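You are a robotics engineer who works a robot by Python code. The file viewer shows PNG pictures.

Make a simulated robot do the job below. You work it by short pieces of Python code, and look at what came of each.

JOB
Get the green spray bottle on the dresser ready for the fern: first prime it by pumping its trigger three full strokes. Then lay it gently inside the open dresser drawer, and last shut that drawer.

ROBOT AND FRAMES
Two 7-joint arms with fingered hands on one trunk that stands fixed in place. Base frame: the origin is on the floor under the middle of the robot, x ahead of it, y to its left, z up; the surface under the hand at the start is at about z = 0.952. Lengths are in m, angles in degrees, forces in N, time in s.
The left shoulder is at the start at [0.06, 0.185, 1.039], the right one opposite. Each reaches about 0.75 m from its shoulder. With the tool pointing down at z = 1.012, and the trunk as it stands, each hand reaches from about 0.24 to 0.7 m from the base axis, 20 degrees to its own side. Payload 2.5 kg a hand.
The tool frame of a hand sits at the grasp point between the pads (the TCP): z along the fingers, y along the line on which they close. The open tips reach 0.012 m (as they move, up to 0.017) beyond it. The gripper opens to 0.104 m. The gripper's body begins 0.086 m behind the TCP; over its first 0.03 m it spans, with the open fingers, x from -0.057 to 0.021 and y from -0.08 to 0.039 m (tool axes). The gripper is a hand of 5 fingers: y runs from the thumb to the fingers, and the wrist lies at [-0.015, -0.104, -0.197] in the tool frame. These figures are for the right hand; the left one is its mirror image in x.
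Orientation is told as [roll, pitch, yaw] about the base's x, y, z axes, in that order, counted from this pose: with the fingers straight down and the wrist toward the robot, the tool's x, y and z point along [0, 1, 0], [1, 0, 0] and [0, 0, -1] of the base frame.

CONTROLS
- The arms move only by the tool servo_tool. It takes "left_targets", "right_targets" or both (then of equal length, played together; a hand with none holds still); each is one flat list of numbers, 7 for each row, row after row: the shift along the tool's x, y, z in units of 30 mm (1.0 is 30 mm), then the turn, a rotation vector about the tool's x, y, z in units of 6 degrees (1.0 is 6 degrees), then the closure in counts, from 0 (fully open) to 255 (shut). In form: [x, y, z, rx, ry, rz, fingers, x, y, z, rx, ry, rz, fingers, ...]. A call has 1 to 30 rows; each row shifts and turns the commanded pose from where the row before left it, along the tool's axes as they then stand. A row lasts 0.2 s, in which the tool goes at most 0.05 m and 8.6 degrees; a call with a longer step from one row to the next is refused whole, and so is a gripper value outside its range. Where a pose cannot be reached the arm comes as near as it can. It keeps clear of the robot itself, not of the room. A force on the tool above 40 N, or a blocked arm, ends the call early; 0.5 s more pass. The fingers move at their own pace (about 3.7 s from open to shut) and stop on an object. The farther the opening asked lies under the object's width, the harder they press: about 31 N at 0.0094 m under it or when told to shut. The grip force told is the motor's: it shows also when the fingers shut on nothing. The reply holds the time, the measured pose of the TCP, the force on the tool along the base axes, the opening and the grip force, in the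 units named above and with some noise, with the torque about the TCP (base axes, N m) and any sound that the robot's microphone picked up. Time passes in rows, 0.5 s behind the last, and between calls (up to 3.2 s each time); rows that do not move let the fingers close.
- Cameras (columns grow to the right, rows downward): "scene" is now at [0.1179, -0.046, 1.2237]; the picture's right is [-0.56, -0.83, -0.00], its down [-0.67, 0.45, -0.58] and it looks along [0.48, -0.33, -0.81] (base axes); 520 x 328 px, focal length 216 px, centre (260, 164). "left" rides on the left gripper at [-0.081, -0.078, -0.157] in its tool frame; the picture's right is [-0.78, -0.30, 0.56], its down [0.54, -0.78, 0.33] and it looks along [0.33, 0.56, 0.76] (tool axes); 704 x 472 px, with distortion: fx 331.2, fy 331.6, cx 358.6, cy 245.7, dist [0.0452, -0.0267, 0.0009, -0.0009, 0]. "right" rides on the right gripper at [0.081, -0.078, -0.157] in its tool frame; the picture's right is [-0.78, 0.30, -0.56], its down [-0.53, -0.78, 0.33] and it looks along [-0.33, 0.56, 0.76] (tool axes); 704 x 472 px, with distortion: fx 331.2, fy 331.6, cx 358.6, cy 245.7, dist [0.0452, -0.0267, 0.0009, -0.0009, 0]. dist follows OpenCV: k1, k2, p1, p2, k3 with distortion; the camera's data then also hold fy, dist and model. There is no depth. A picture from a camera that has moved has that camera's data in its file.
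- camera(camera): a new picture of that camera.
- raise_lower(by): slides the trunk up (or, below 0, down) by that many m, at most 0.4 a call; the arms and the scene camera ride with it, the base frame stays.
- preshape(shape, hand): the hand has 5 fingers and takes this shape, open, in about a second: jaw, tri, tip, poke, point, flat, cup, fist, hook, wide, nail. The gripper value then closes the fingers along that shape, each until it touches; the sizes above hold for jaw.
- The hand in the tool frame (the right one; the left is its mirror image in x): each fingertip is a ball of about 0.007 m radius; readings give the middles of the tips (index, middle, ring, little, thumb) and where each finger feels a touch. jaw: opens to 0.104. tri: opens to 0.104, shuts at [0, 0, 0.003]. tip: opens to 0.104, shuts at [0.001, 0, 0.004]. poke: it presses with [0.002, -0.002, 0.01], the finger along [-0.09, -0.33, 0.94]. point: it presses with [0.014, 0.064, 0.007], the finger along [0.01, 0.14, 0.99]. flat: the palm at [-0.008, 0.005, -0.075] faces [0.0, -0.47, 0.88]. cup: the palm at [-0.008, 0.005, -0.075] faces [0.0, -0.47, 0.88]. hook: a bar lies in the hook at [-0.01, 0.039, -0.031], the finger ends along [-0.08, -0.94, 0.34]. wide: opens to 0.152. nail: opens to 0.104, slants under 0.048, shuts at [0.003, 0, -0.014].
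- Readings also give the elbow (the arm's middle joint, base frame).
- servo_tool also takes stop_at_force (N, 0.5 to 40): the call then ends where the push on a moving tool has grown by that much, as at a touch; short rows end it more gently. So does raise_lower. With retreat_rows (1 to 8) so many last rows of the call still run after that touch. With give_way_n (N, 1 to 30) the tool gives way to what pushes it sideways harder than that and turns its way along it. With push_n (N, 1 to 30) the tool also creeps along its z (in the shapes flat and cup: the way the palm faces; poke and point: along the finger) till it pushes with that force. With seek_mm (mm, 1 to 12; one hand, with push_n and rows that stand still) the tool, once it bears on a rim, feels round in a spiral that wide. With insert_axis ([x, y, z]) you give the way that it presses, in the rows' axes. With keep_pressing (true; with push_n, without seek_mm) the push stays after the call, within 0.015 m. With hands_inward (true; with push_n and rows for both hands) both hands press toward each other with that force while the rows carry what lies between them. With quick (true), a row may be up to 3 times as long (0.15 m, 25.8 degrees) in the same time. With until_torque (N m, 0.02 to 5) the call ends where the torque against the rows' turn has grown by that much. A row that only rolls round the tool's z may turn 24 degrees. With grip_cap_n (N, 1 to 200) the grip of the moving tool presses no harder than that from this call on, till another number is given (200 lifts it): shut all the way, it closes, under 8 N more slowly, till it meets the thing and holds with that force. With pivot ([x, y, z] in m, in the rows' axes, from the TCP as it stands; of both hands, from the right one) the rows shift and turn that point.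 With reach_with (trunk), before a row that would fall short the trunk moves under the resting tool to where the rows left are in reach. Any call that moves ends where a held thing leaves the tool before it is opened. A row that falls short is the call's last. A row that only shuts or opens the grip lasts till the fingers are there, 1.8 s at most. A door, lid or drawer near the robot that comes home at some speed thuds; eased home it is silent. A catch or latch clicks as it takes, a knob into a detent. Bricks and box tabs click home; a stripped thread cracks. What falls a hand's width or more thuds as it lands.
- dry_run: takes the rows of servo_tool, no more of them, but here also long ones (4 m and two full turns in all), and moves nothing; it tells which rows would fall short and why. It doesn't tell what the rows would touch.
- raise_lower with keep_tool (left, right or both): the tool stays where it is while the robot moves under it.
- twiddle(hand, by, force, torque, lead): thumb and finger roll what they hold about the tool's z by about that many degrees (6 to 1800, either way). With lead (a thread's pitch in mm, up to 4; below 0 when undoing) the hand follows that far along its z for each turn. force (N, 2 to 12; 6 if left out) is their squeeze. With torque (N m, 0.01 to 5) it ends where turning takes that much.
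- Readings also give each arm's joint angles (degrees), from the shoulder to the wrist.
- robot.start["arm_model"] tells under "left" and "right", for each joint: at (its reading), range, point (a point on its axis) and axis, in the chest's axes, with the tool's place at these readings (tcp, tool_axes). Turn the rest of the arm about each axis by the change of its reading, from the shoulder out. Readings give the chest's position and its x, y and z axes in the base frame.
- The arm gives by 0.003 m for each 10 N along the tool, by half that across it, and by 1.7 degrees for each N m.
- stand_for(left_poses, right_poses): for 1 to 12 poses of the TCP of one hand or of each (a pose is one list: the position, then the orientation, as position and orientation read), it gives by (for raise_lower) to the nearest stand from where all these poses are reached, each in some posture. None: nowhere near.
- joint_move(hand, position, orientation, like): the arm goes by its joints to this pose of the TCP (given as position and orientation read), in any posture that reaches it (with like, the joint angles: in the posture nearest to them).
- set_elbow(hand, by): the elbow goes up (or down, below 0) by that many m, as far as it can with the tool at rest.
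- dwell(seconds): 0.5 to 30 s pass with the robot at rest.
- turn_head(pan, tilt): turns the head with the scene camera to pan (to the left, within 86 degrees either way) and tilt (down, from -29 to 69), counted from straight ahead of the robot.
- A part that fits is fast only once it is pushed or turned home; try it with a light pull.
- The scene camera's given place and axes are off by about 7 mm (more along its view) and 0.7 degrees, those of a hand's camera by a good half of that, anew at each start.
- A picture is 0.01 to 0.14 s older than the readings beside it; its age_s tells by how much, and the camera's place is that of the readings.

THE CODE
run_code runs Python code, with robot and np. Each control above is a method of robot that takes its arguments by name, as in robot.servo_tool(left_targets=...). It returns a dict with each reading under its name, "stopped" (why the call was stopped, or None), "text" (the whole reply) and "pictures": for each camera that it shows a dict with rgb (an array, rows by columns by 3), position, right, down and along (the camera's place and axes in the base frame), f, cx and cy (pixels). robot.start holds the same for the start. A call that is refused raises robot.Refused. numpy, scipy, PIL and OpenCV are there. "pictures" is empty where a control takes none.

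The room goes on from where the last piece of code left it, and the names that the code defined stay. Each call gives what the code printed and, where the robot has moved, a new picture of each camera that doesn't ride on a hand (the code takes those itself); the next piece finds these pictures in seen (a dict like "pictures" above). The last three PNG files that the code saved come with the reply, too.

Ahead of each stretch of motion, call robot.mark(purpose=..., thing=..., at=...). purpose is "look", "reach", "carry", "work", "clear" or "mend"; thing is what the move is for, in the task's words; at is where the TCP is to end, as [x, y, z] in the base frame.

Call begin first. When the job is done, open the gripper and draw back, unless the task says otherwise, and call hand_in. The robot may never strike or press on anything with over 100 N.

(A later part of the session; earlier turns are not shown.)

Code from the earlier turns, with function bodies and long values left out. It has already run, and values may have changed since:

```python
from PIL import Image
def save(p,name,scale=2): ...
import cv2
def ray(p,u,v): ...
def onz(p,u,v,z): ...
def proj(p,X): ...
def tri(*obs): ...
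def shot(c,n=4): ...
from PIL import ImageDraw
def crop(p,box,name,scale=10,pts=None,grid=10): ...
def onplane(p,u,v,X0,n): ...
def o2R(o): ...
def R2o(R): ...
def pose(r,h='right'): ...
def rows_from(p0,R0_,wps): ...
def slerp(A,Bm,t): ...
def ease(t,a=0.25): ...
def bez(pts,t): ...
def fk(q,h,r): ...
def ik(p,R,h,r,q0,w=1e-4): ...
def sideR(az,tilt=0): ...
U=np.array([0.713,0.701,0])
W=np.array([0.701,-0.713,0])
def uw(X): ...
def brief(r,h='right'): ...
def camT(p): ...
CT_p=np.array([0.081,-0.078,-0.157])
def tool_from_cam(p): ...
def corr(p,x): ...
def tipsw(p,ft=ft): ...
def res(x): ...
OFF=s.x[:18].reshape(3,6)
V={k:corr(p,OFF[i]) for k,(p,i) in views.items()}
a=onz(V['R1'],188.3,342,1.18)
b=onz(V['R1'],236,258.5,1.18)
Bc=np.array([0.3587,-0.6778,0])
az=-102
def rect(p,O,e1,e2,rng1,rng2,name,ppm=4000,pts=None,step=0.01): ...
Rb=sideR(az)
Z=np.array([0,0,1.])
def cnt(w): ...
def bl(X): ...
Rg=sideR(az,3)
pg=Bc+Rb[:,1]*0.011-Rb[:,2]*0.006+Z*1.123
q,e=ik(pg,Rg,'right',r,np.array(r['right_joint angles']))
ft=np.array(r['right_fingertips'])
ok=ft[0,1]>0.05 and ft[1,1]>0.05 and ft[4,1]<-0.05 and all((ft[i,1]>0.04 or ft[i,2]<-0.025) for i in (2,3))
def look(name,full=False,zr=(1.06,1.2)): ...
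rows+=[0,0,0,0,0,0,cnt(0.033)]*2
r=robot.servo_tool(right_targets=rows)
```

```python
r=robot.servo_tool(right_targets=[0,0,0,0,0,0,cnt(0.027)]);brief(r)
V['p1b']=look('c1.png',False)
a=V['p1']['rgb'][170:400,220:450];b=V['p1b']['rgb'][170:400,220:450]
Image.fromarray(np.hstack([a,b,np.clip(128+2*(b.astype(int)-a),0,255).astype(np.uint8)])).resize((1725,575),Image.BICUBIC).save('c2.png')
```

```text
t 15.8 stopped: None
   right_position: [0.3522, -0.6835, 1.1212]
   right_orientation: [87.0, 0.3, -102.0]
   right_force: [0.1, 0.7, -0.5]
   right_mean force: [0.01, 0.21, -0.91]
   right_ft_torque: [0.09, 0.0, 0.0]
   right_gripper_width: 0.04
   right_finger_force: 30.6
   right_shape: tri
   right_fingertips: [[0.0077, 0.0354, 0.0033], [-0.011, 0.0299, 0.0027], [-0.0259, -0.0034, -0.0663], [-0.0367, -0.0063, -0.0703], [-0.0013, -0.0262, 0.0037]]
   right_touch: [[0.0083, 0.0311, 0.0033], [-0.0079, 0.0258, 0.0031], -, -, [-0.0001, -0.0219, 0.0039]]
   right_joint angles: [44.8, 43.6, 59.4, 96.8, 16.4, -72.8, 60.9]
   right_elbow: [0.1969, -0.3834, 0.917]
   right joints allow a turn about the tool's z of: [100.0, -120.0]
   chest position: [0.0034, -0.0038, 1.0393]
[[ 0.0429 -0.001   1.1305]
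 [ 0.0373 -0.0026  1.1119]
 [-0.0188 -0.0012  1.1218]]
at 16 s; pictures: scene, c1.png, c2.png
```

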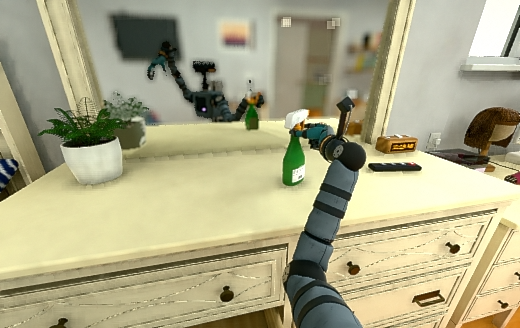

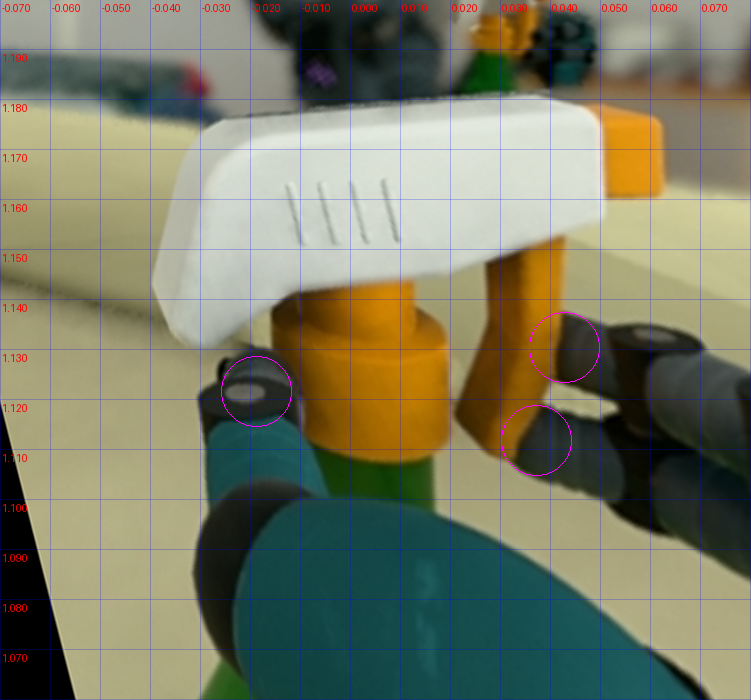

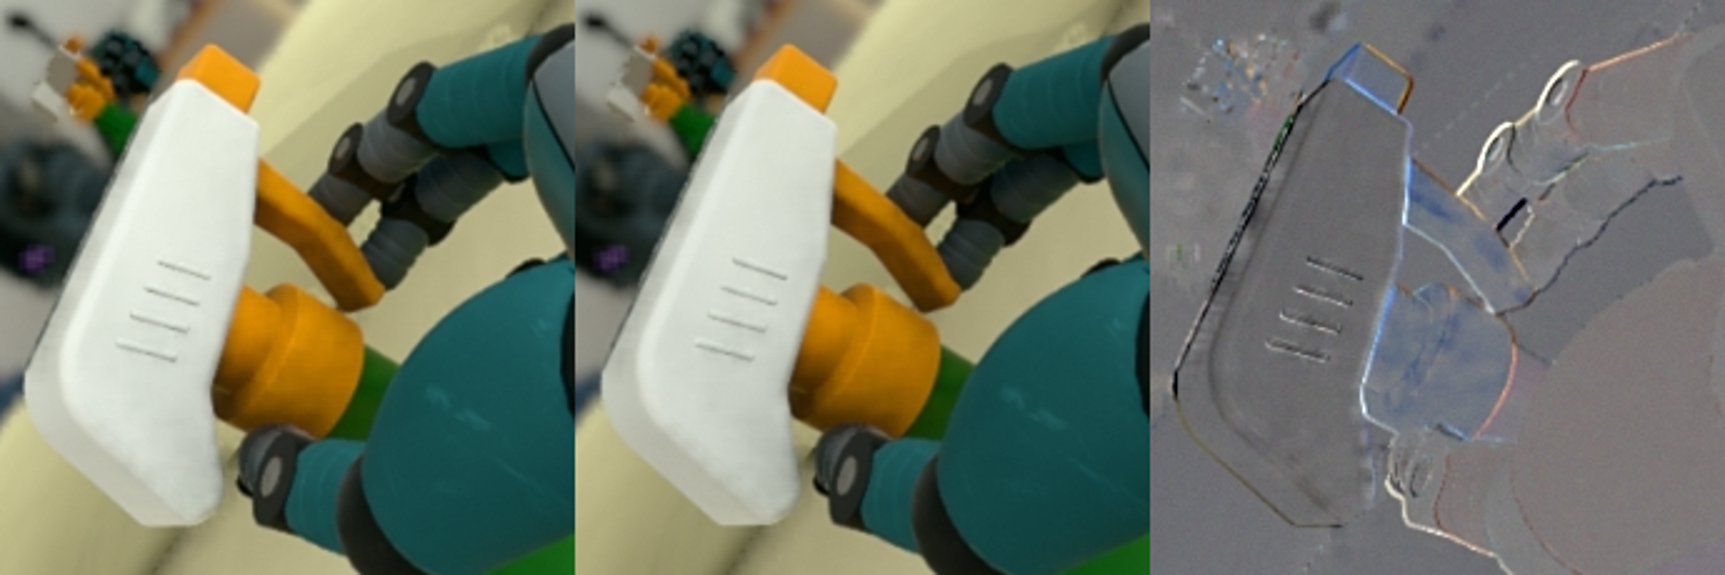

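```python
r=robot.servo_tool(right_targets=[0,0,0,0,0,0,cnt(0.069)]);brief(r)
V['o1']=look('c1.png',False)
```

```text
t 17.9 stopped: None
   right_position: [0.352, -0.683, 1.1213]
   right_orientation: [86.9, 0.1, -102.0]
   right_force: [0.3, -0.1, 0.9]
   right_mean force: [-0.38, -0.87, -0.33]
   right_ft_torque: [-0.04, -0.01, -0.01]
   right_gripper_width: 0.0725
   right_finger_force: 0.0
   right_shape: tri
   right_fingertips: [[0.0076, 0.0417, 0.0042], [-0.0074, 0.0419, 0.0037], [-0.0248, -0.0071, -0.0562], [-0.0368, -0.0081, -0.0616], [-0.0003, -0.0436, 0.0027]]
   right_touch: [[0.0092, 0.0373, 0.0034], [-0.0075, 0.0359, 0.0038], -, -, -]
   right_joint angles: [44.6, 43.5, 59.5, 96.9, 16.5, -72.6, 60.8]
   right_elbow: [0.1967, -0.3796, 0.9144]
   right joints allow a turn about the tool's z of: [100.0, -120.0]
   chest position: [0.003, -0.0034, 1.0393]
[[ 0.049  -0.0009  1.1301]
 [ 0.0492 -0.0022  1.1151]
 [-0.0363 -0.0029  1.1224]]
at 18 s; pictures: scene, c1.png
```

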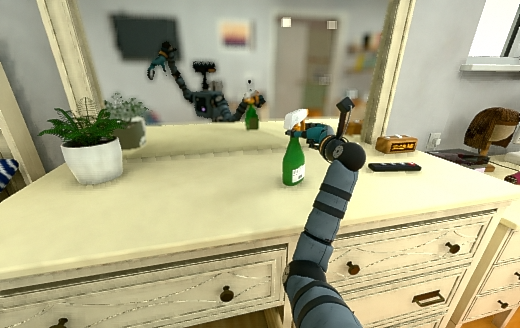

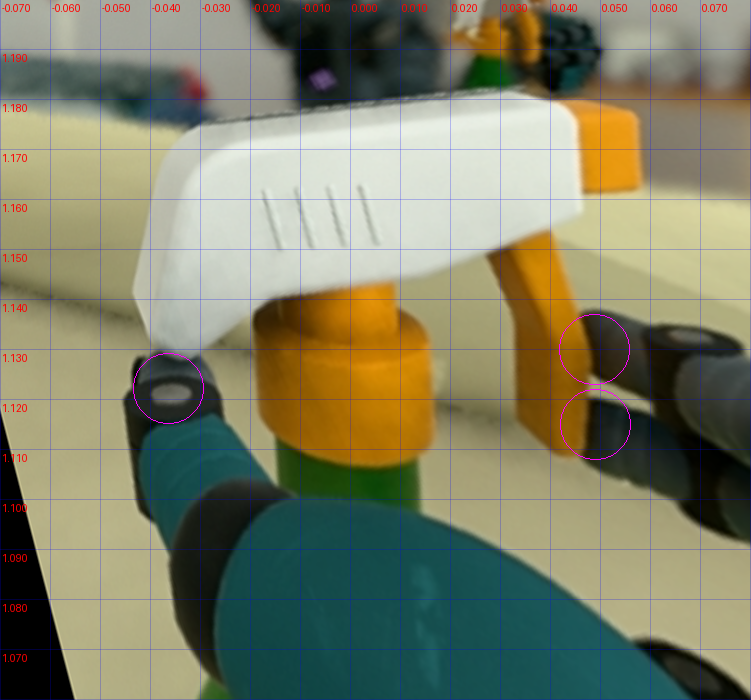

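```python
rows=[0,0.006/0.03,0.0005/0.03,0,0,0,cnt(0.069), 0,0.004/0.03,0.0005/0.03,0,0,0,cnt(0.066), 0,0,0,0,0,0,cnt(0.031)]
r=robot.servo_tool(right_targets=rows);brief(r)
V['p2']=look('c1.png',False)
if 'click' in r['text'] and r['right_gripper_width']<0.0425:
    r=robot.servo_tool(right_targets=[0,0,0,0,0,0,cnt(0.069)]);brief(r)
    V['o2']=look('c2.png',False)
```

```text
t 20.1 stopped: None
   right_position: [0.3525, -0.6924, 1.1219]
   right_orientation: [87.1, 0.3, -102.0]
   right_force: [0.3, -0.1, -0.8]
   right_ft_torque: [0.09, -0.01, 0.02]
   right_gripper_width: 0.0394
   right_finger_force: 28.6
   right_shape: tri
   right_fingertips: [[0.0087, 0.0333, 0.004], [-0.0092, 0.0279, 0.0029], [-0.0258, -0.0045, -0.0647], [-0.0376, -0.0054, -0.0701], [-0.0004, -0.0268, 0.0036]]
   right_touch: [[0.0079, 0.0303, 0.0034], [-0.0076, 0.0243, 0.0025], -, -, [0.0003, -0.0234, 0.0043]]
   right_joint angles: [45.2, 44.8, 59.6, 94.1, 17.1, -71.6, 60.0]
   right_elbow: [0.1953, -0.3862, 0.9197]
   right joints allow a turn about the tool's z of: [100.0, -110.0]
   chest position: [0.0035, -0.0039, 1.0393]
   heard: click
[[ 0.0502  0.0012  1.1308]
 [ 0.0447 -0.0008  1.113 ]
 [-0.01    0.0002  1.122 ]]
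t 21.6 stopped: None
   right_position: [0.3524, -0.6914, 1.1236]
   right_orientation: [87.0, 0.1, -102.0]
   right_force: [-0.8, -0.6, 0.9]
   right_mean force: [0.0, -0.59, -0.67]
   right_ft_torque: [0.01, 0.03, 0.02]
   right_gripper_width: 0.0744
   right_finger_force: 0.1
   right_shape: tri
   right_fingertips: [[0.009, 0.0456, 0.0045], [-0.0089, 0.0472, 0.0031], [-0.0251, -0.0064, -0.0573], [-0.0361, -0.0076, -0.063], [0.0, -0.043, 0.0033]]
   right_touch: [[0.0082, 0.0398, 0.0038], -, -, -, -]
   right_joint angles: [45.2, 44.8, 59.6, 94.0, 17.2, -71.4, 59.9]
   right_elbow: [0.1953, -0.3862, 0.9197]
   right joints allow a turn about the tool's z of: [100.0, -110.0]
   chest position: [0.003, -0.0035, 1.0393]
[[ 0.0621  0.0004  1.1322]
 [ 0.0637 -0.0019  1.1144]
 [-0.0265 -0.0013  1.1235]]
at 22 s; pictures: scene, c1.png, c2.png
```

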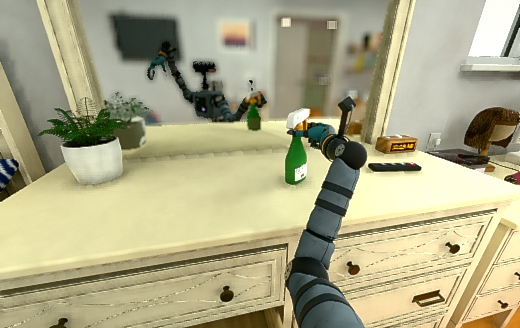

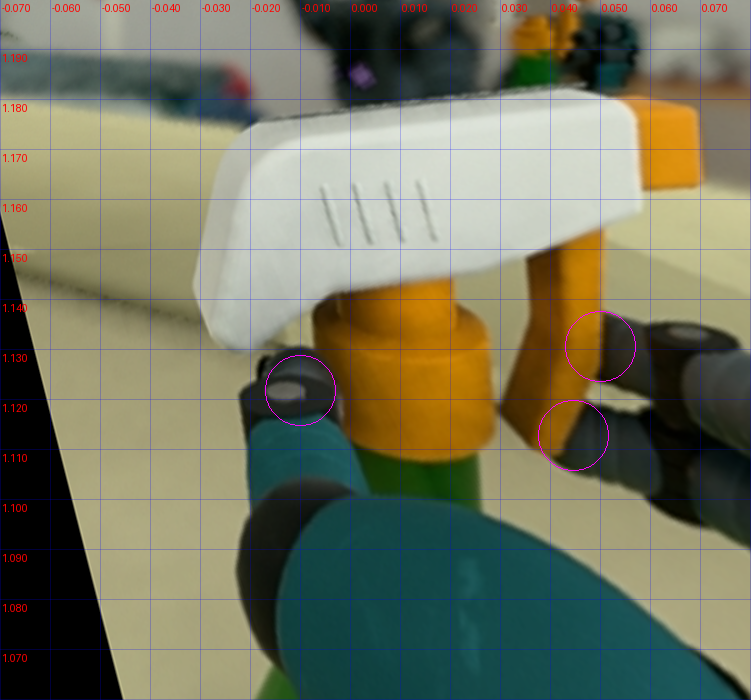

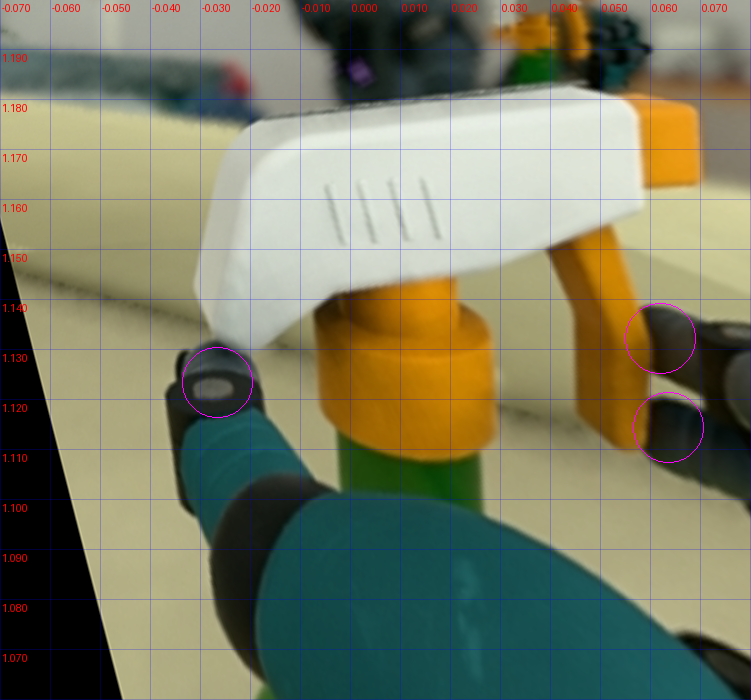

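```python
rows=[0,0.003/0.03,0,0,0,0,cnt(0.064), 0,0,0,0,0,0,cnt(0.031)]
r=robot.servo_tool(right_targets=rows);brief(r)
V['p3']=look('c1.png',False)
if 'click' in r['text'] and r['right_gripper_width']<0.0425:
    rows=[0,0,0,0,0,0,cnt(0.069)]
    for w in np.linspace(0.075,0.104,6): rows+=[0,0.0012/0.03,0,0,0,0,cnt(w)]
    r=robot.servo_tool(right_targets=rows);brief(r)
    V['o3']=look('c2.png',True,zr=(0.96,1.2))
```

```text
t 22.8 stopped: None
   right_position: [0.3502, -0.695, 1.1215]
   right_orientation: [86.8, 0.4, -102.0]
   right_force: [-0.5, 0.7, -0.4]
   right_ft_torque: [0.18, 0.0, 0.01]
   right_gripper_width: 0.0407
   right_finger_force: 31.0
   right_shape: tri
   right_fingertips: [[0.0083, 0.0347, 0.0048], [-0.0079, 0.0281, 0.0026], [-0.0247, -0.0071, -0.0617], [-0.0366, -0.0075, -0.0671], [0.0007, -0.0268, 0.0028]]
   right_touch: [[0.0092, 0.029, 0.0037], [-0.0073, 0.0239, 0.0028], -, -, [0.001, -0.0218, 0.0042]]
   right_joint angles: [45.3, 45.2, 59.7, 93.4, 17.3, -71.3, 59.8]
   right_elbow: [0.1952, -0.3904, 0.9202]
   right joints allow a turn about the tool's z of: [100.0, -110.0]
   chest position: [0.0033, -0.0037, 1.0393]
   heard: click
[[ 0.0534  0.0008  1.1298]
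 [ 0.0467 -0.0022  1.1138]
 [-0.0082 -0.0016  1.1227]]
t 26.1 stopped: None
   right_position: [0.3488, -0.7036, 1.1216]
   right_orientation: [87.1, 0.1, -102.1]
   right_force: [0.5, -0.7, 0.7]
   right_ft_torque: [0.01, -0.03, -0.03]
   right_gripper_width: 0.0977
   right_finger_force: 0.0
   right_shape: tri
   right_fingertips: [[0.009, 0.0582, 0.0023], [-0.0083, 0.0587, 0.004], [-0.0253, -0.0074, -0.0561], [-0.0359, -0.0076, -0.0619], [0.0001, -0.06, 0.0011]]
   right_touch: [[0.0086, 0.05, -0.0025], -, -, -, -]
   right_joint angles: [45.4, 46.1, 60.2, 91.3, 18.1, -70.0, 58.6]
   right_elbow: [0.1929, -0.3908, 0.9236]
   right joints allow a turn about the tool's z of: [90.0, -100.0]
   chest position: [0.0029, -0.0035, 1.0393]
[[ 0.0856 -0.0023  1.1306]
 [ 0.0861 -0.0015  1.1132]
 [-0.0326 -0.0039  1.1218]]
at 26 s; pictures: scene, c1.png, c2.png, full.png
```

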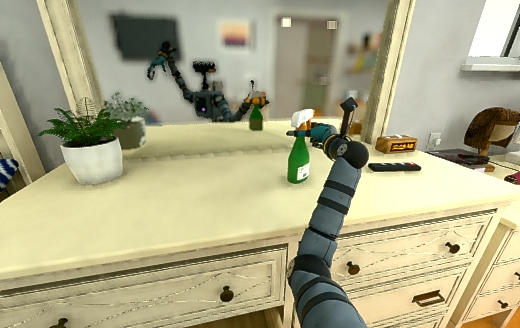

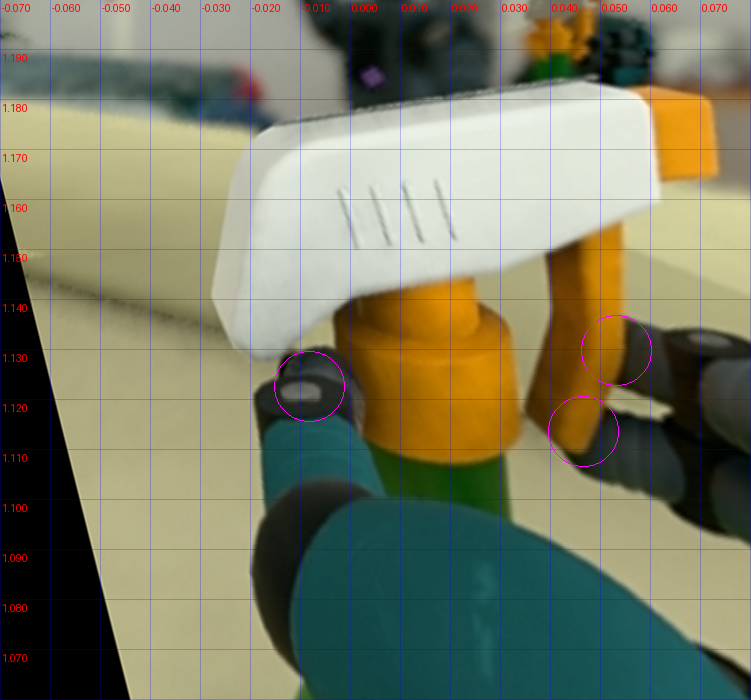

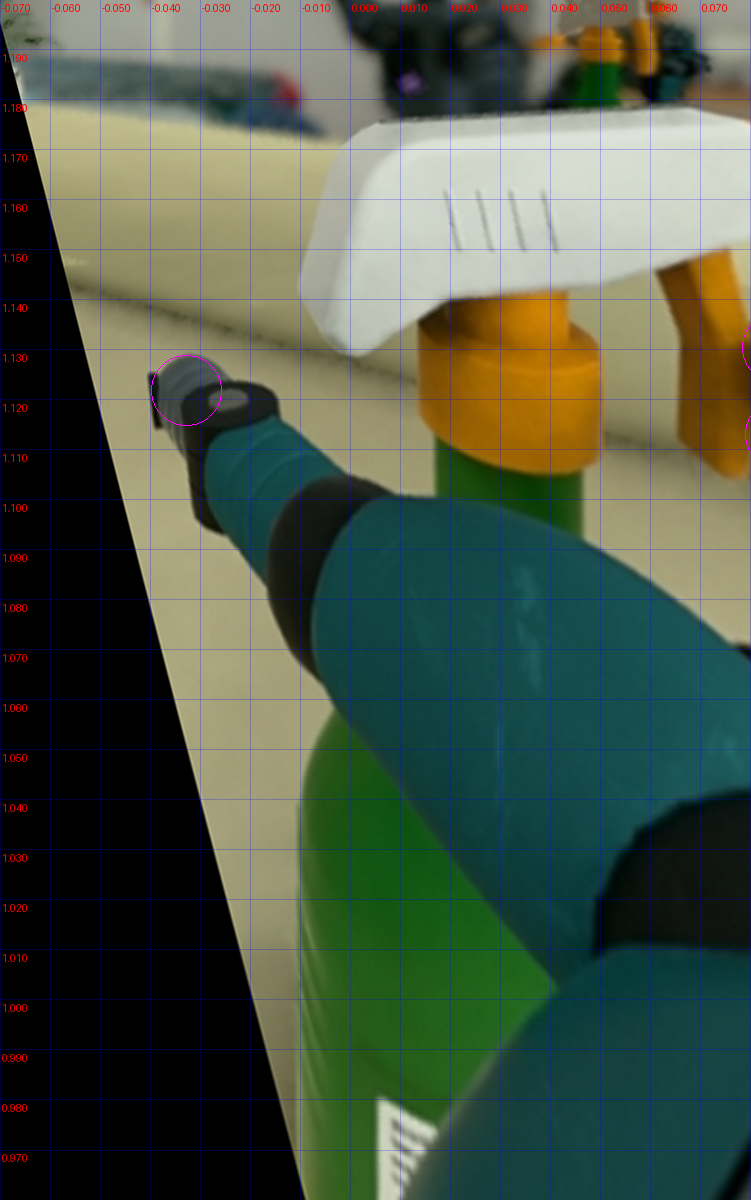

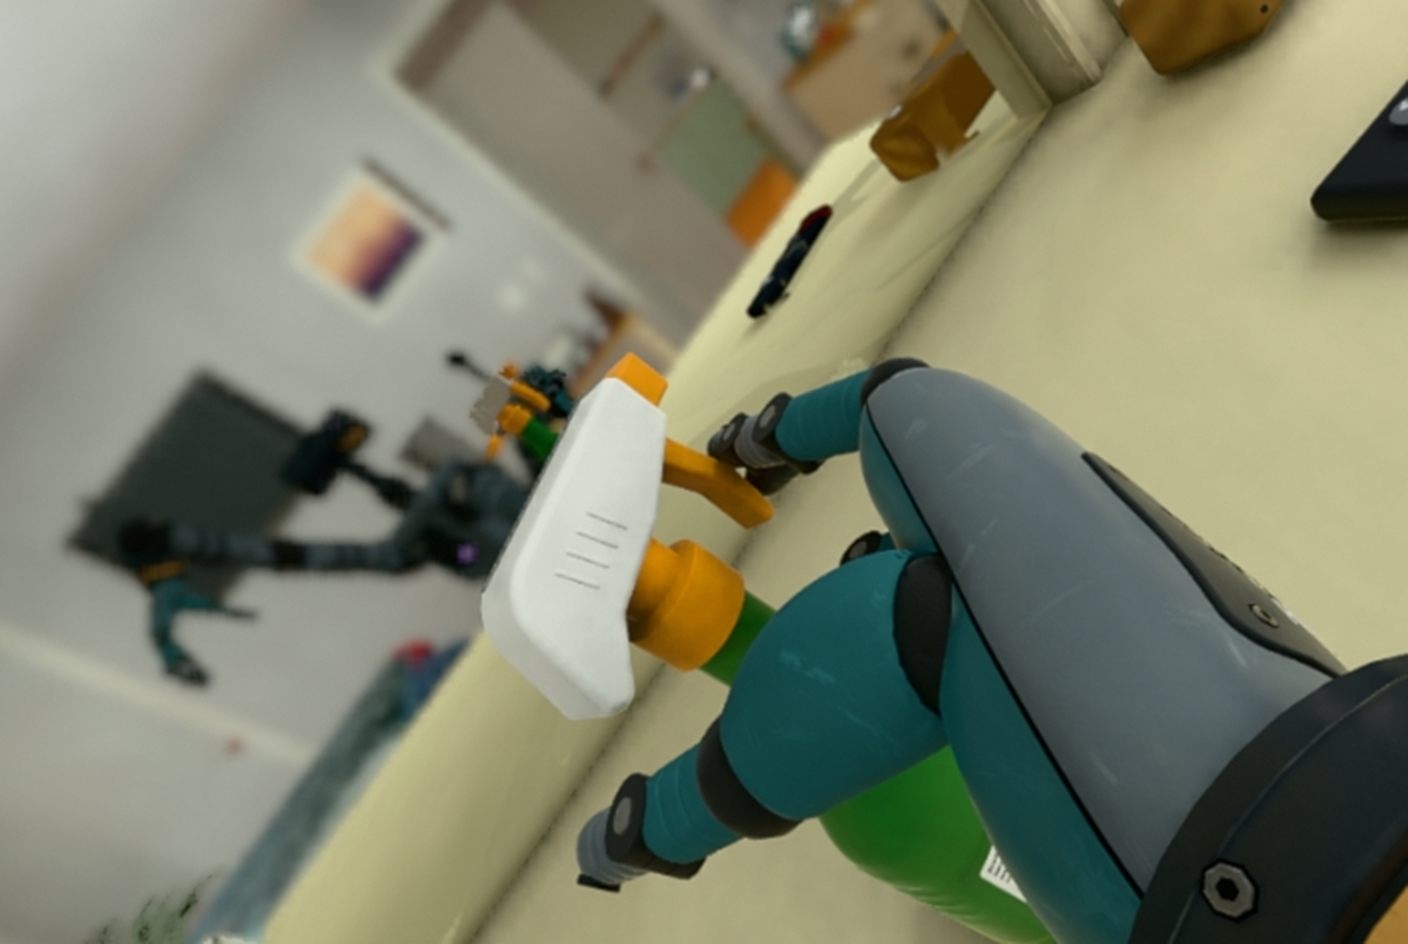

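```python
crop(V['S'],(95,130,360,300),'c1.png',6,grid=10)
crop(V['R0'],(0,100,280,472),'c2.png',4,grid=20)
crop(V['L'],(400,190,704,472),'c3.png',4,grid=20)
```

```text
at 26 s; pictures: c1.png, c2.png, c3.png
```

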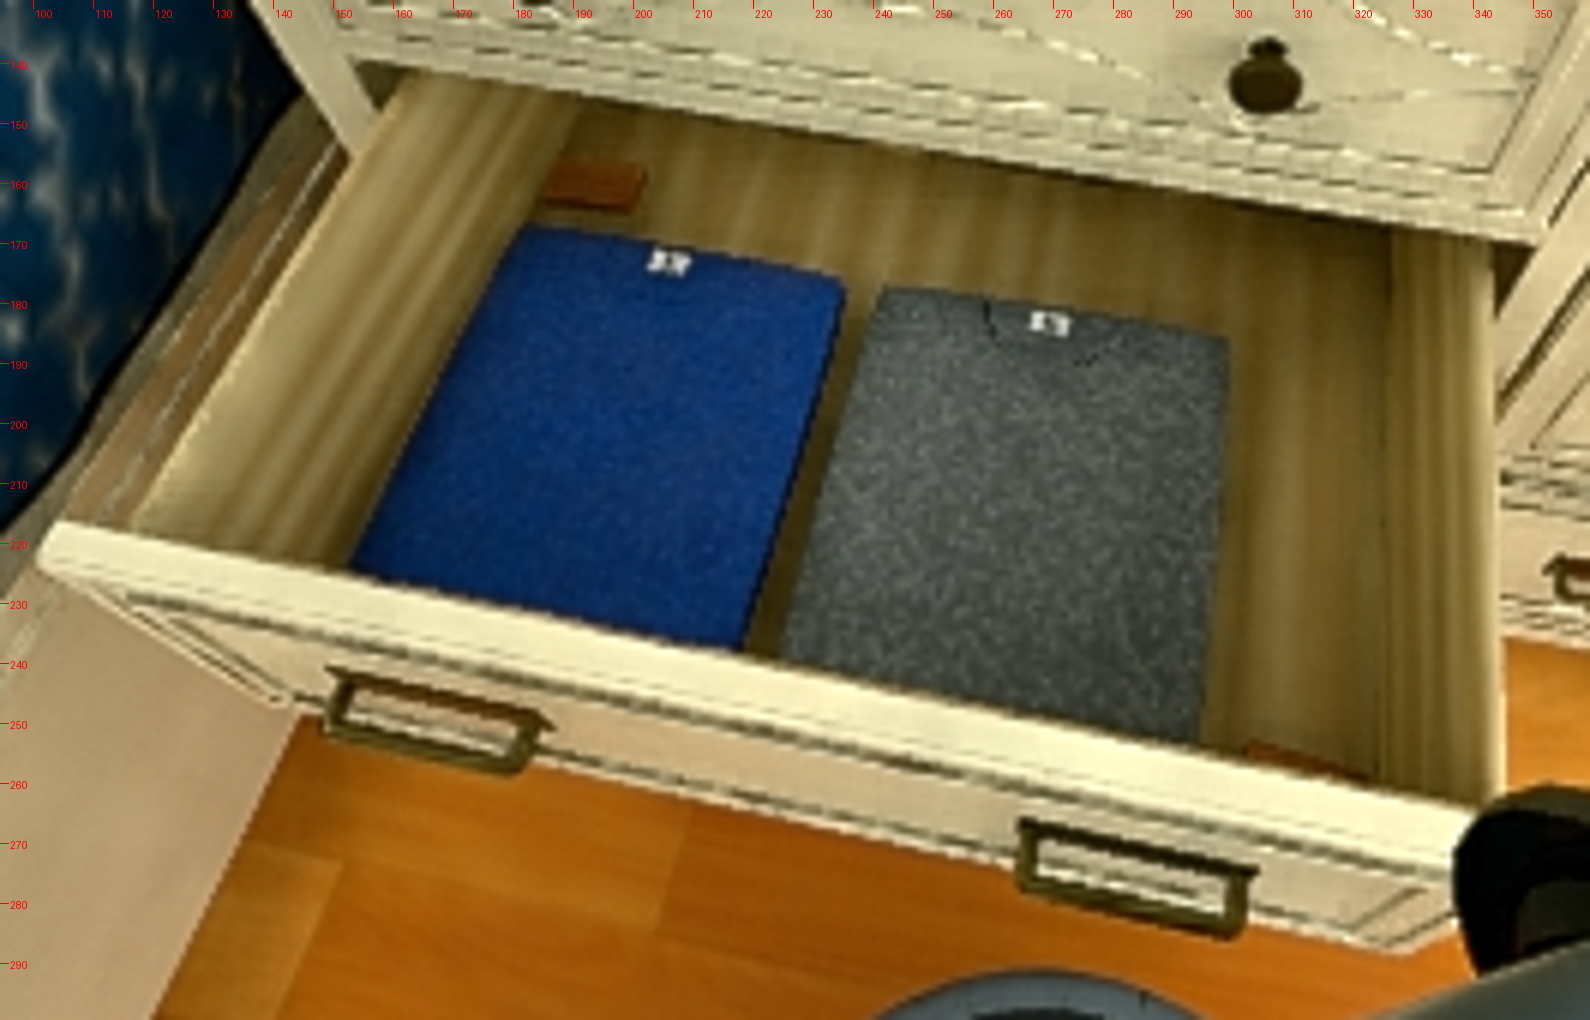

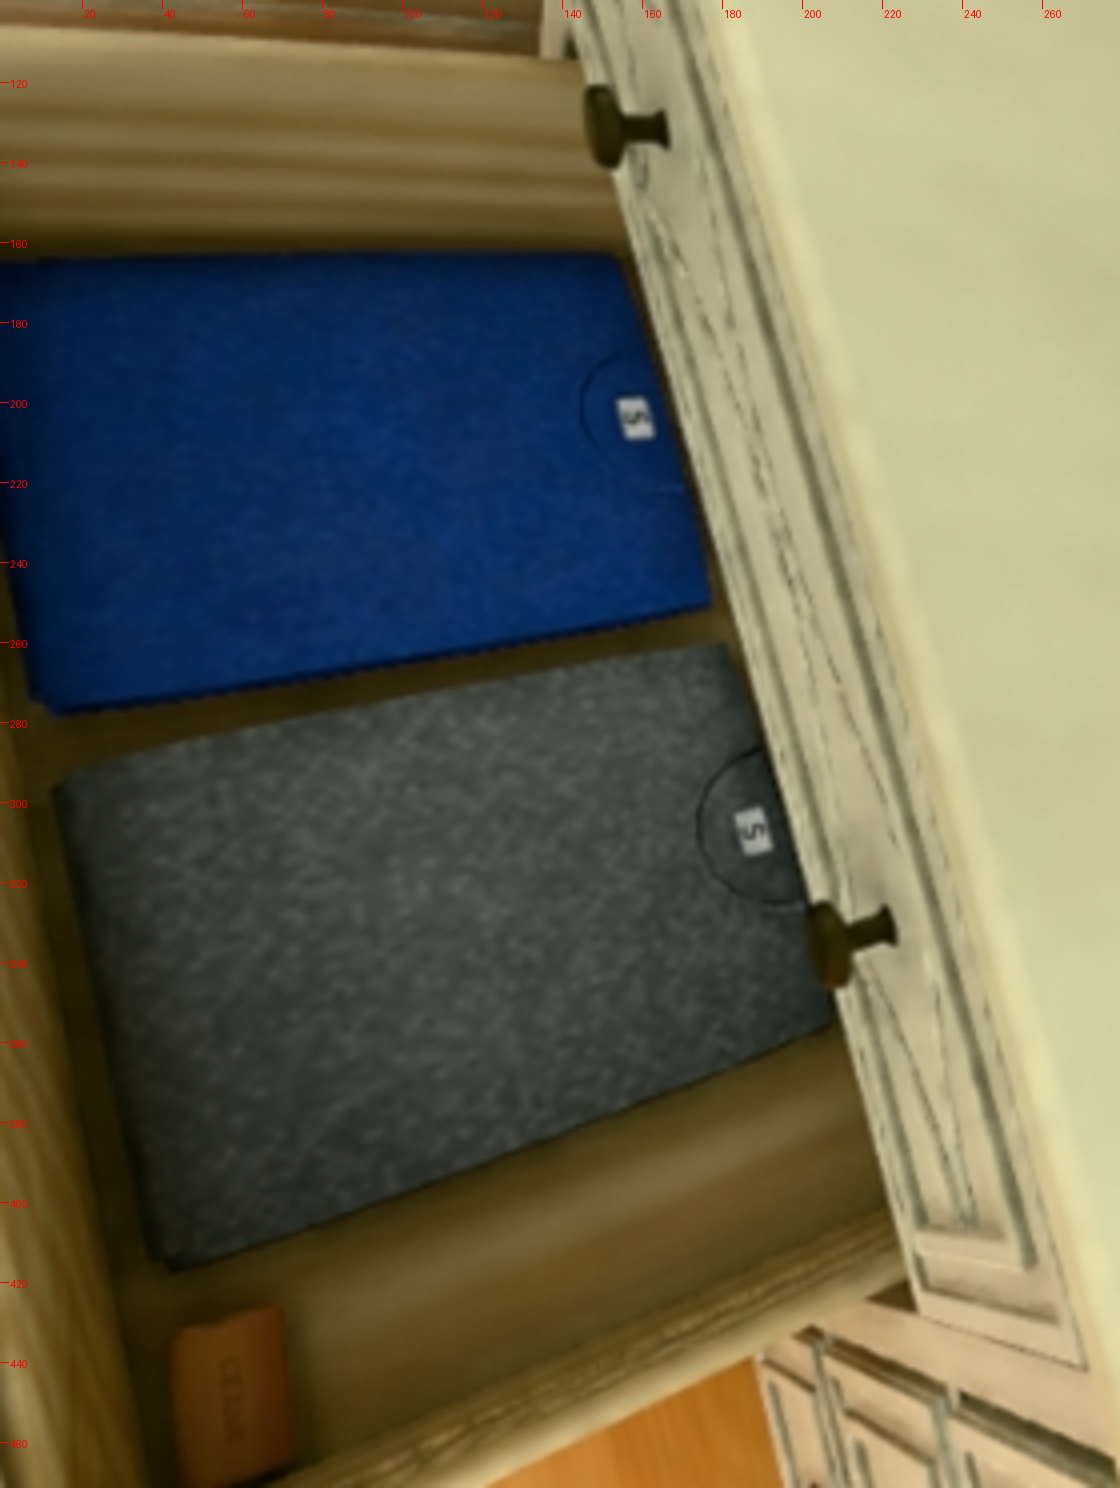

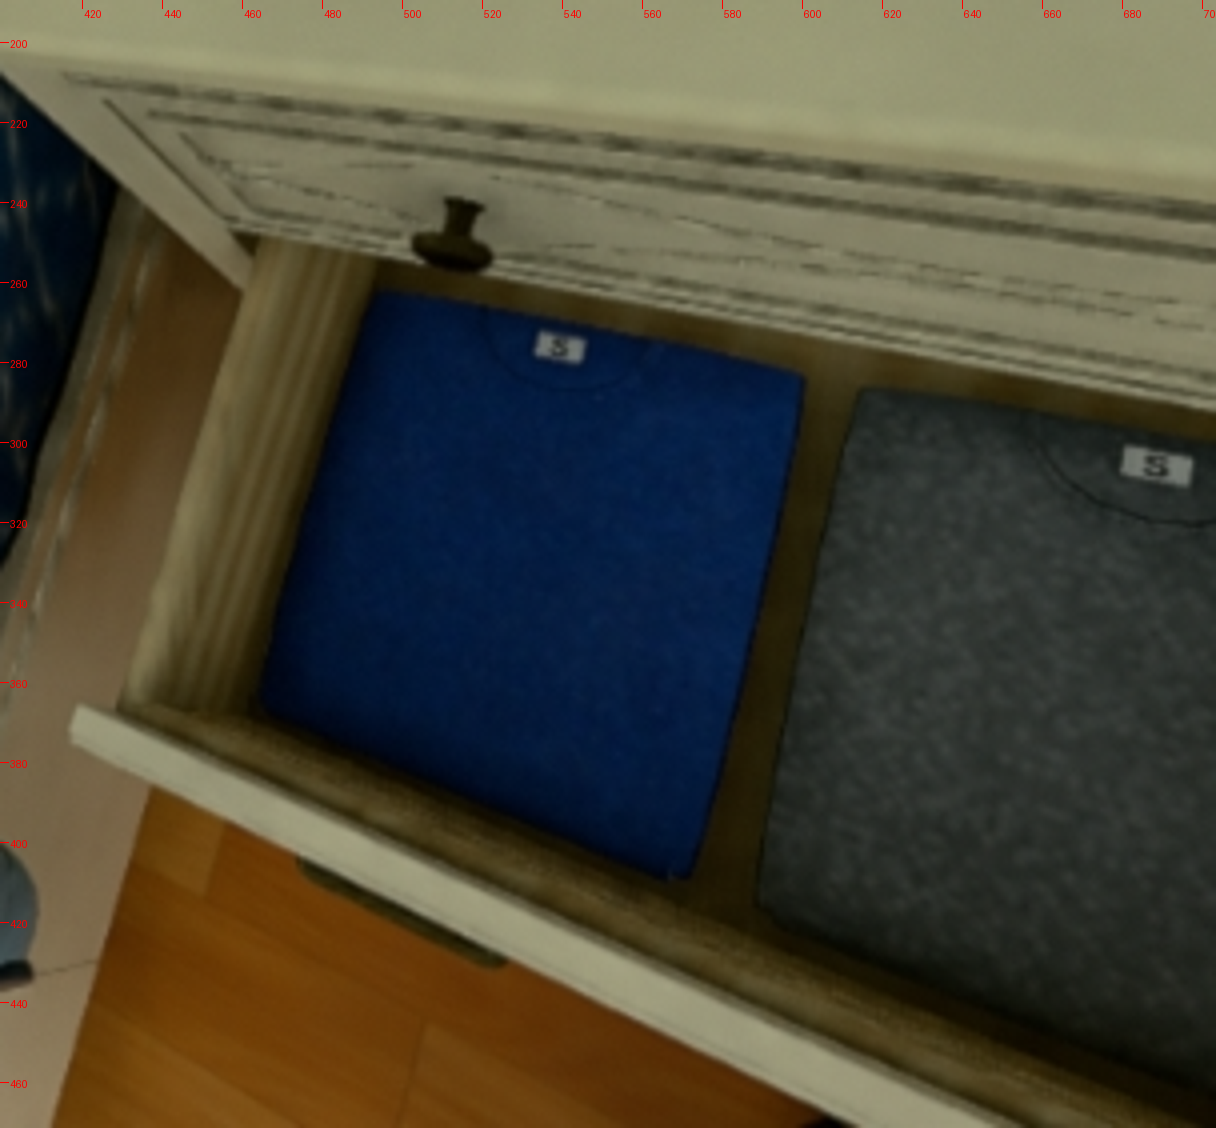

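```python
VS,VR,VL=V['S'],V['R0'],V['L']
def pr(n,X): print(n,uw(X))
pr('front top L outer',onz(VS,100.7,223.5,0.635));pr('front top R outer',onz(VS,336,272.5,0.635))
pr('front top L inner',onz(VS,104,216.3,0.635));pr('front top R inner',onz(VS,339,264.5,0.635))
pr('L outer',onz(VL,417,374.5,0.635));pr('L outer',onz(VL,614,471,0.635));pr('L inner',onz(VL,419,365.5,0.635));pr('L inner',onz(VL,654,471,0.635))
for nm,u,v in [('gray BR',207.5,355),('gray FR',38,415),('gray FL',12.5,297),('gray BL',180,260.5),('blue BL',153,163),('blue FR',7,274)]: pr(nm,onz(VR,u,v,0.453))
for nm,u,v in [('cedar',43,432),('cedar',69,426),('cedar',73,462),('floor R',215,402),('floor R',75,466),('floor F',22,400)]: pr(nm,onz(VR,u,v,0.435))
for nm,u,v in [('floor R',326.5,170),('floor R',324.5,255),('floor L',190,150)]: pr(nm,onz(VS,u,v,0.435))
for z in (0.58,0.6,0.62):
    pr('wall top R S',onz(VS,344,230,z));pr('wall top R R0',onz(VR,150,457,z));pr('wall top L S',onz(VS,135,186,z));pr('wall top L R0',onz(VR,60,109.5,z));pr('wall top L L',onz(VL,446,308,z))
X,e=tri((VS,346.5,163.5),(VR,229,425.5));pr('upper drawer BR corner',X)
X,e=tri((VS,149.5,135.5),(VL,456.5,244));pr('upper drawer BL corner',X)
X,e=tri((VS,149,251.5),(VL,474.5,406));pr('handle L',X)
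X,e=tri((VS,181,258),(VL,524,430));pr('handle L',X)
X,e=tri((VS,306,137),(VR,222,330.5));pr('knob base',X)
for nm,u,v in [('front bottom L',141,247),('front bottom R',327,288),('hR1',264.5,266.5),('hR2',303.5,275),('hL',150,241.5)]: pr(nm,onplane(VS,u,v,W*0.243,W))
for nm,u,v in [('opening top',250,154.5),('opening top R',351,170)]: pr(nm,onplane(VS,u,v,W*0.55,W))
pr('base edge',onz(VS,268,291,0.3))
```

```text
front top L outer [0.5292 0.2409 0.635 ]
front top R outer [-0.1067  0.2477  0.635 ]
front top L inner [0.5332 0.2614 0.635 ]
front top R inner [-0.1139  0.2676  0.635 ]
L outer [0.5297 0.2386 0.635 ]
L outer [0.1727 0.2398 0.635 ]
L inner [0.5316 0.2584 0.635 ]
L inner [0.1275 0.2652 0.635 ]
gray BR [-0.0114  0.5852  0.453 ]
gray FR [-0.0103  0.2958  0.453 ]
gray FL [0.213  0.2906 0.453 ]
gray BL [0.2264 0.5798 0.453 ]
blue BL [0.4939 0.5787 0.453 ]
blue FR [0.2595 0.2886 0.453 ]
cedar [-0.0421  0.2959  0.435 ]
cedar [-0.0486  0.3321  0.435 ]
cedar [-0.1123  0.3278  0.435 ]
floor R [-0.1183  0.5798  0.435 ]
floor R [-0.1203  0.3294  0.435 ]
floor F [0.0247 0.2765 0.435 ]
floor R [-0.1221  0.6986  0.435 ]
floor R [-0.1245  0.34    0.435 ]
floor L [0.5049 0.6829 0.435 ]
wall top R S [-0.1454  0.3819  0.58  ]
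wall top R R0 [-0.1405  0.4348  0.58  ]
wall top L S [0.5421 0.3921 0.58  ]
wall top L R0 [0.5412 0.4178 0.58  ]
wall top L L [0.5342 0.4052 0.58  ]
wall top R S [-0.1391  0.3735  0.6   ]
wall top R R0 [-0.1372  0.4339  0.6   ]
wall top L S [0.5269 0.3835 0.6   ]
wall top L R0 [0.5265 0.4174 0.6   ]
wall top L L [0.526  0.4037 0.6   ]
wall top R S [-0.1327  0.3652  0.62  ]
wall top R R0 [-0.1339  0.4331  0.62  ]
wall top L S [0.5117 0.3748 0.62  ]
wall top L R0 [0.5117 0.4169 0.62  ]
wall top L L [0.5179 0.4023 0.62  ]
upper drawer BR corner [-0.1267  0.5413  0.6935]
upper drawer BL corner [0.5208 0.5419 0.6769]
handle L [0.4245 0.2163 0.5185]
handle L [0.3186 0.2183 0.523 ]
knob base [0.0147 0.5461 0.7751]
front bottom L [0.5245 0.2429 0.3958]
front bottom R [-0.1372  0.2429  0.4274]
hR1 [0.0678 0.2429 0.5419]
hR2 [-0.043   0.2429  0.5455]
hL [0.429  0.2429 0.5307]
opening top [0.1788 0.5499 0.6499]
opening top R [-0.1467  0.5499  0.6559]
base edge [0.0432 0.2096 0.3   ]
at 26 s; pictures: none, as the robot has not moved
```

```python
U=U/np.linalg.norm(U);W=W/np.linalg.norm(W)
def D(u,w,z): return u*U+w*W+z*Z
BOX={'top':([-1.2,0.518,0.915],[0.595,1.1,0.953]),'body':([-1.2,0.541,0.65],[0.57,1.1,0.92]),'bodyR':([-1.2,0.541,0],[-0.14,1.1,0.92]),
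'front':([-0.15,0.24,0.40],[0.535,0.277,0.638]),'sideR':([-0.14,0.26,0.42],[-0.12,0.55,0.62]),'sideL':([0.505,0.26,0.42],[0.525,0.55,0.62]),
'k1':([0.35,0.513,0.755],[0.39,0.55,0.795]),'k2':([-0.007,0.513,0.755],[0.033,0.55,0.795]),'k3':([-0.35,0.513,0.755],[-0.29,0.55,0.8])}
def bdist(X,b):
    X=uw(X);lo_,hi_=map(np.array,b);d=np.maximum(lo_-X,X-hi_)
    return np.where((d<0).all(-1),d.max(-1),np.linalg.norm(np.maximum(d,0),axis=-1))
HP=np.array([[x,y,z] for x in(-0.05,0.016) for y,z in [(0.058,0.002),(0.066,-0.03),(0.045,-0.075),(0.0,-0.115),(-0.07,-0.11)]]+[[0,-0.06,0.002],[0,-0.05,-0.05]])
def seg(a,b,n=10): return np.linspace(a,b,n)
def parts(q,p,R,rr,h='right',held=None):
    pts=fk(q,h,rr)[2];m=np.array([1 if h=='right' else -1,1,1])
    d={'upper':(seg(pts[1],pts[3]),0.052),'fore':(np.r_[seg(pts[3],pts[4],4),seg(pts[4],pts[5])],0.045),'wrist':(seg(pts[5],pts[5]+(pts[6]-pts[5])*1.6,4),0.042),
       'hand':(p+(HP*m)@R.T,0.009),'cam':((p+R@(CT_p*m))[None],0.035)}
    if held is not None: d['bottle']=(p+held@R.T,0.0)
    return d
def sim(wps,q,rr,h='right',held=None,verbose=False,boxes=None):
    best={};q=np.array(q,float);emax=0
    for i,(p,R,g) in enumerate(wps):
        q,e=ik(np.array(p),R,h,rr,q);emax=max(emax,e)
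        for k,(X,rad) in parts(q,np.array(p),R,rr,h,held).items():
            for bn,b in (boxes or BOX).items():
                dd=float(bdist(X,b).min()-rad)
                if k not in best or dd<best[k][0]: best[k]=(round(dd,3),bn,i)
        if verbose and (i%verbose==0 or i==len(wps)-1): print(i,uw(p),q.round(0),round(e,4),'elbow',uw(fk(q,h,rr)[2][3]))
    return q,round(emax,4),best
B2=Bc+Rb[:,1]*0.031
pc,Rc=tool_from_cam(robot.camera(camera='right')['pictures']['right'])
for tilt in (10,15,20,25):
    Rg2=sideR(az,tilt);pg2=B2-Rb[:,2]*0.001+Z*1.030
    wps=[(bez([pc,pg2],t),slerp(Rc,Rg2,t),0) for t in np.linspace(0.1,1,6)]
    q,e,b=sim(wps,r['right_joint angles'],r);print(tilt,q.round(0),e,b,uw(fk(q,'right',r)[2][[3,5]]))
print(bl(pc))
crop(corr(shot('scene',2),OFF[0]),(270,80,440,328),'c1.png',4,pts=fk(r['right_joint angles'],'right',r)[2][2:])
rect(V['o3'],B2,Rb[:,1],Z,(-0.07,0.08),(0.94,1.2),'c2.png',4000)
```

```text
10 [ 36.  39.  68.  91.  19. -66.  51.] 0.0 {'upper': (0.053, 'top', 0), 'fore': (0.0, 'top', 5), 'wrist': (0.042, 'top', 5), 'hand': (0.018, 'top', 5), 'cam': (0.149, 'top', 5)} [[-0.1289  0.3927  0.8834]
 [-0.2673  0.5293  1.0494]]
15 [ 36.  42.  65.  90.  16. -70.  52.] 0.0 {'upper': (0.053, 'top', 0), 'fore': (0.005, 'top', 5), 'wrist': (0.053, 'top', 5), 'hand': (0.019, 'top', 5), 'cam': (0.161, 'top', 5)} [[-0.1378  0.3962  0.8913]
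 [-0.266   0.5313  1.0665]]
20 [ 37.  45.  62.  89.  14. -74.  53.] 0.0 {'upper': (0.053, 'top', 0), 'fore': (0.009, 'top', 5), 'wrist': (0.064, 'top', 5), 'hand': (0.02, 'top', 5), 'cam': (0.172, 'top', 5)} [[-0.1472  0.3996  0.9001]
 [-0.2638  0.5346  1.0833]]
25 [ 37.  48.  59.  87.  12. -78.  54.] 0.0 {'upper': (0.053, 'top', 0), 'fore': (0.013, 'top', 5), 'wrist': (0.075, 'top', 5), 'hand': (0.022, 'top', 5), 'cam': (0.182, 'top', 5)} [[-0.1567  0.4029  0.9101]
 [-0.2609  0.5391  1.0997]]
[[ 0.0272 -0.0046  1.1212]]
at 28 s; pictures: c1.png, c2.png
```

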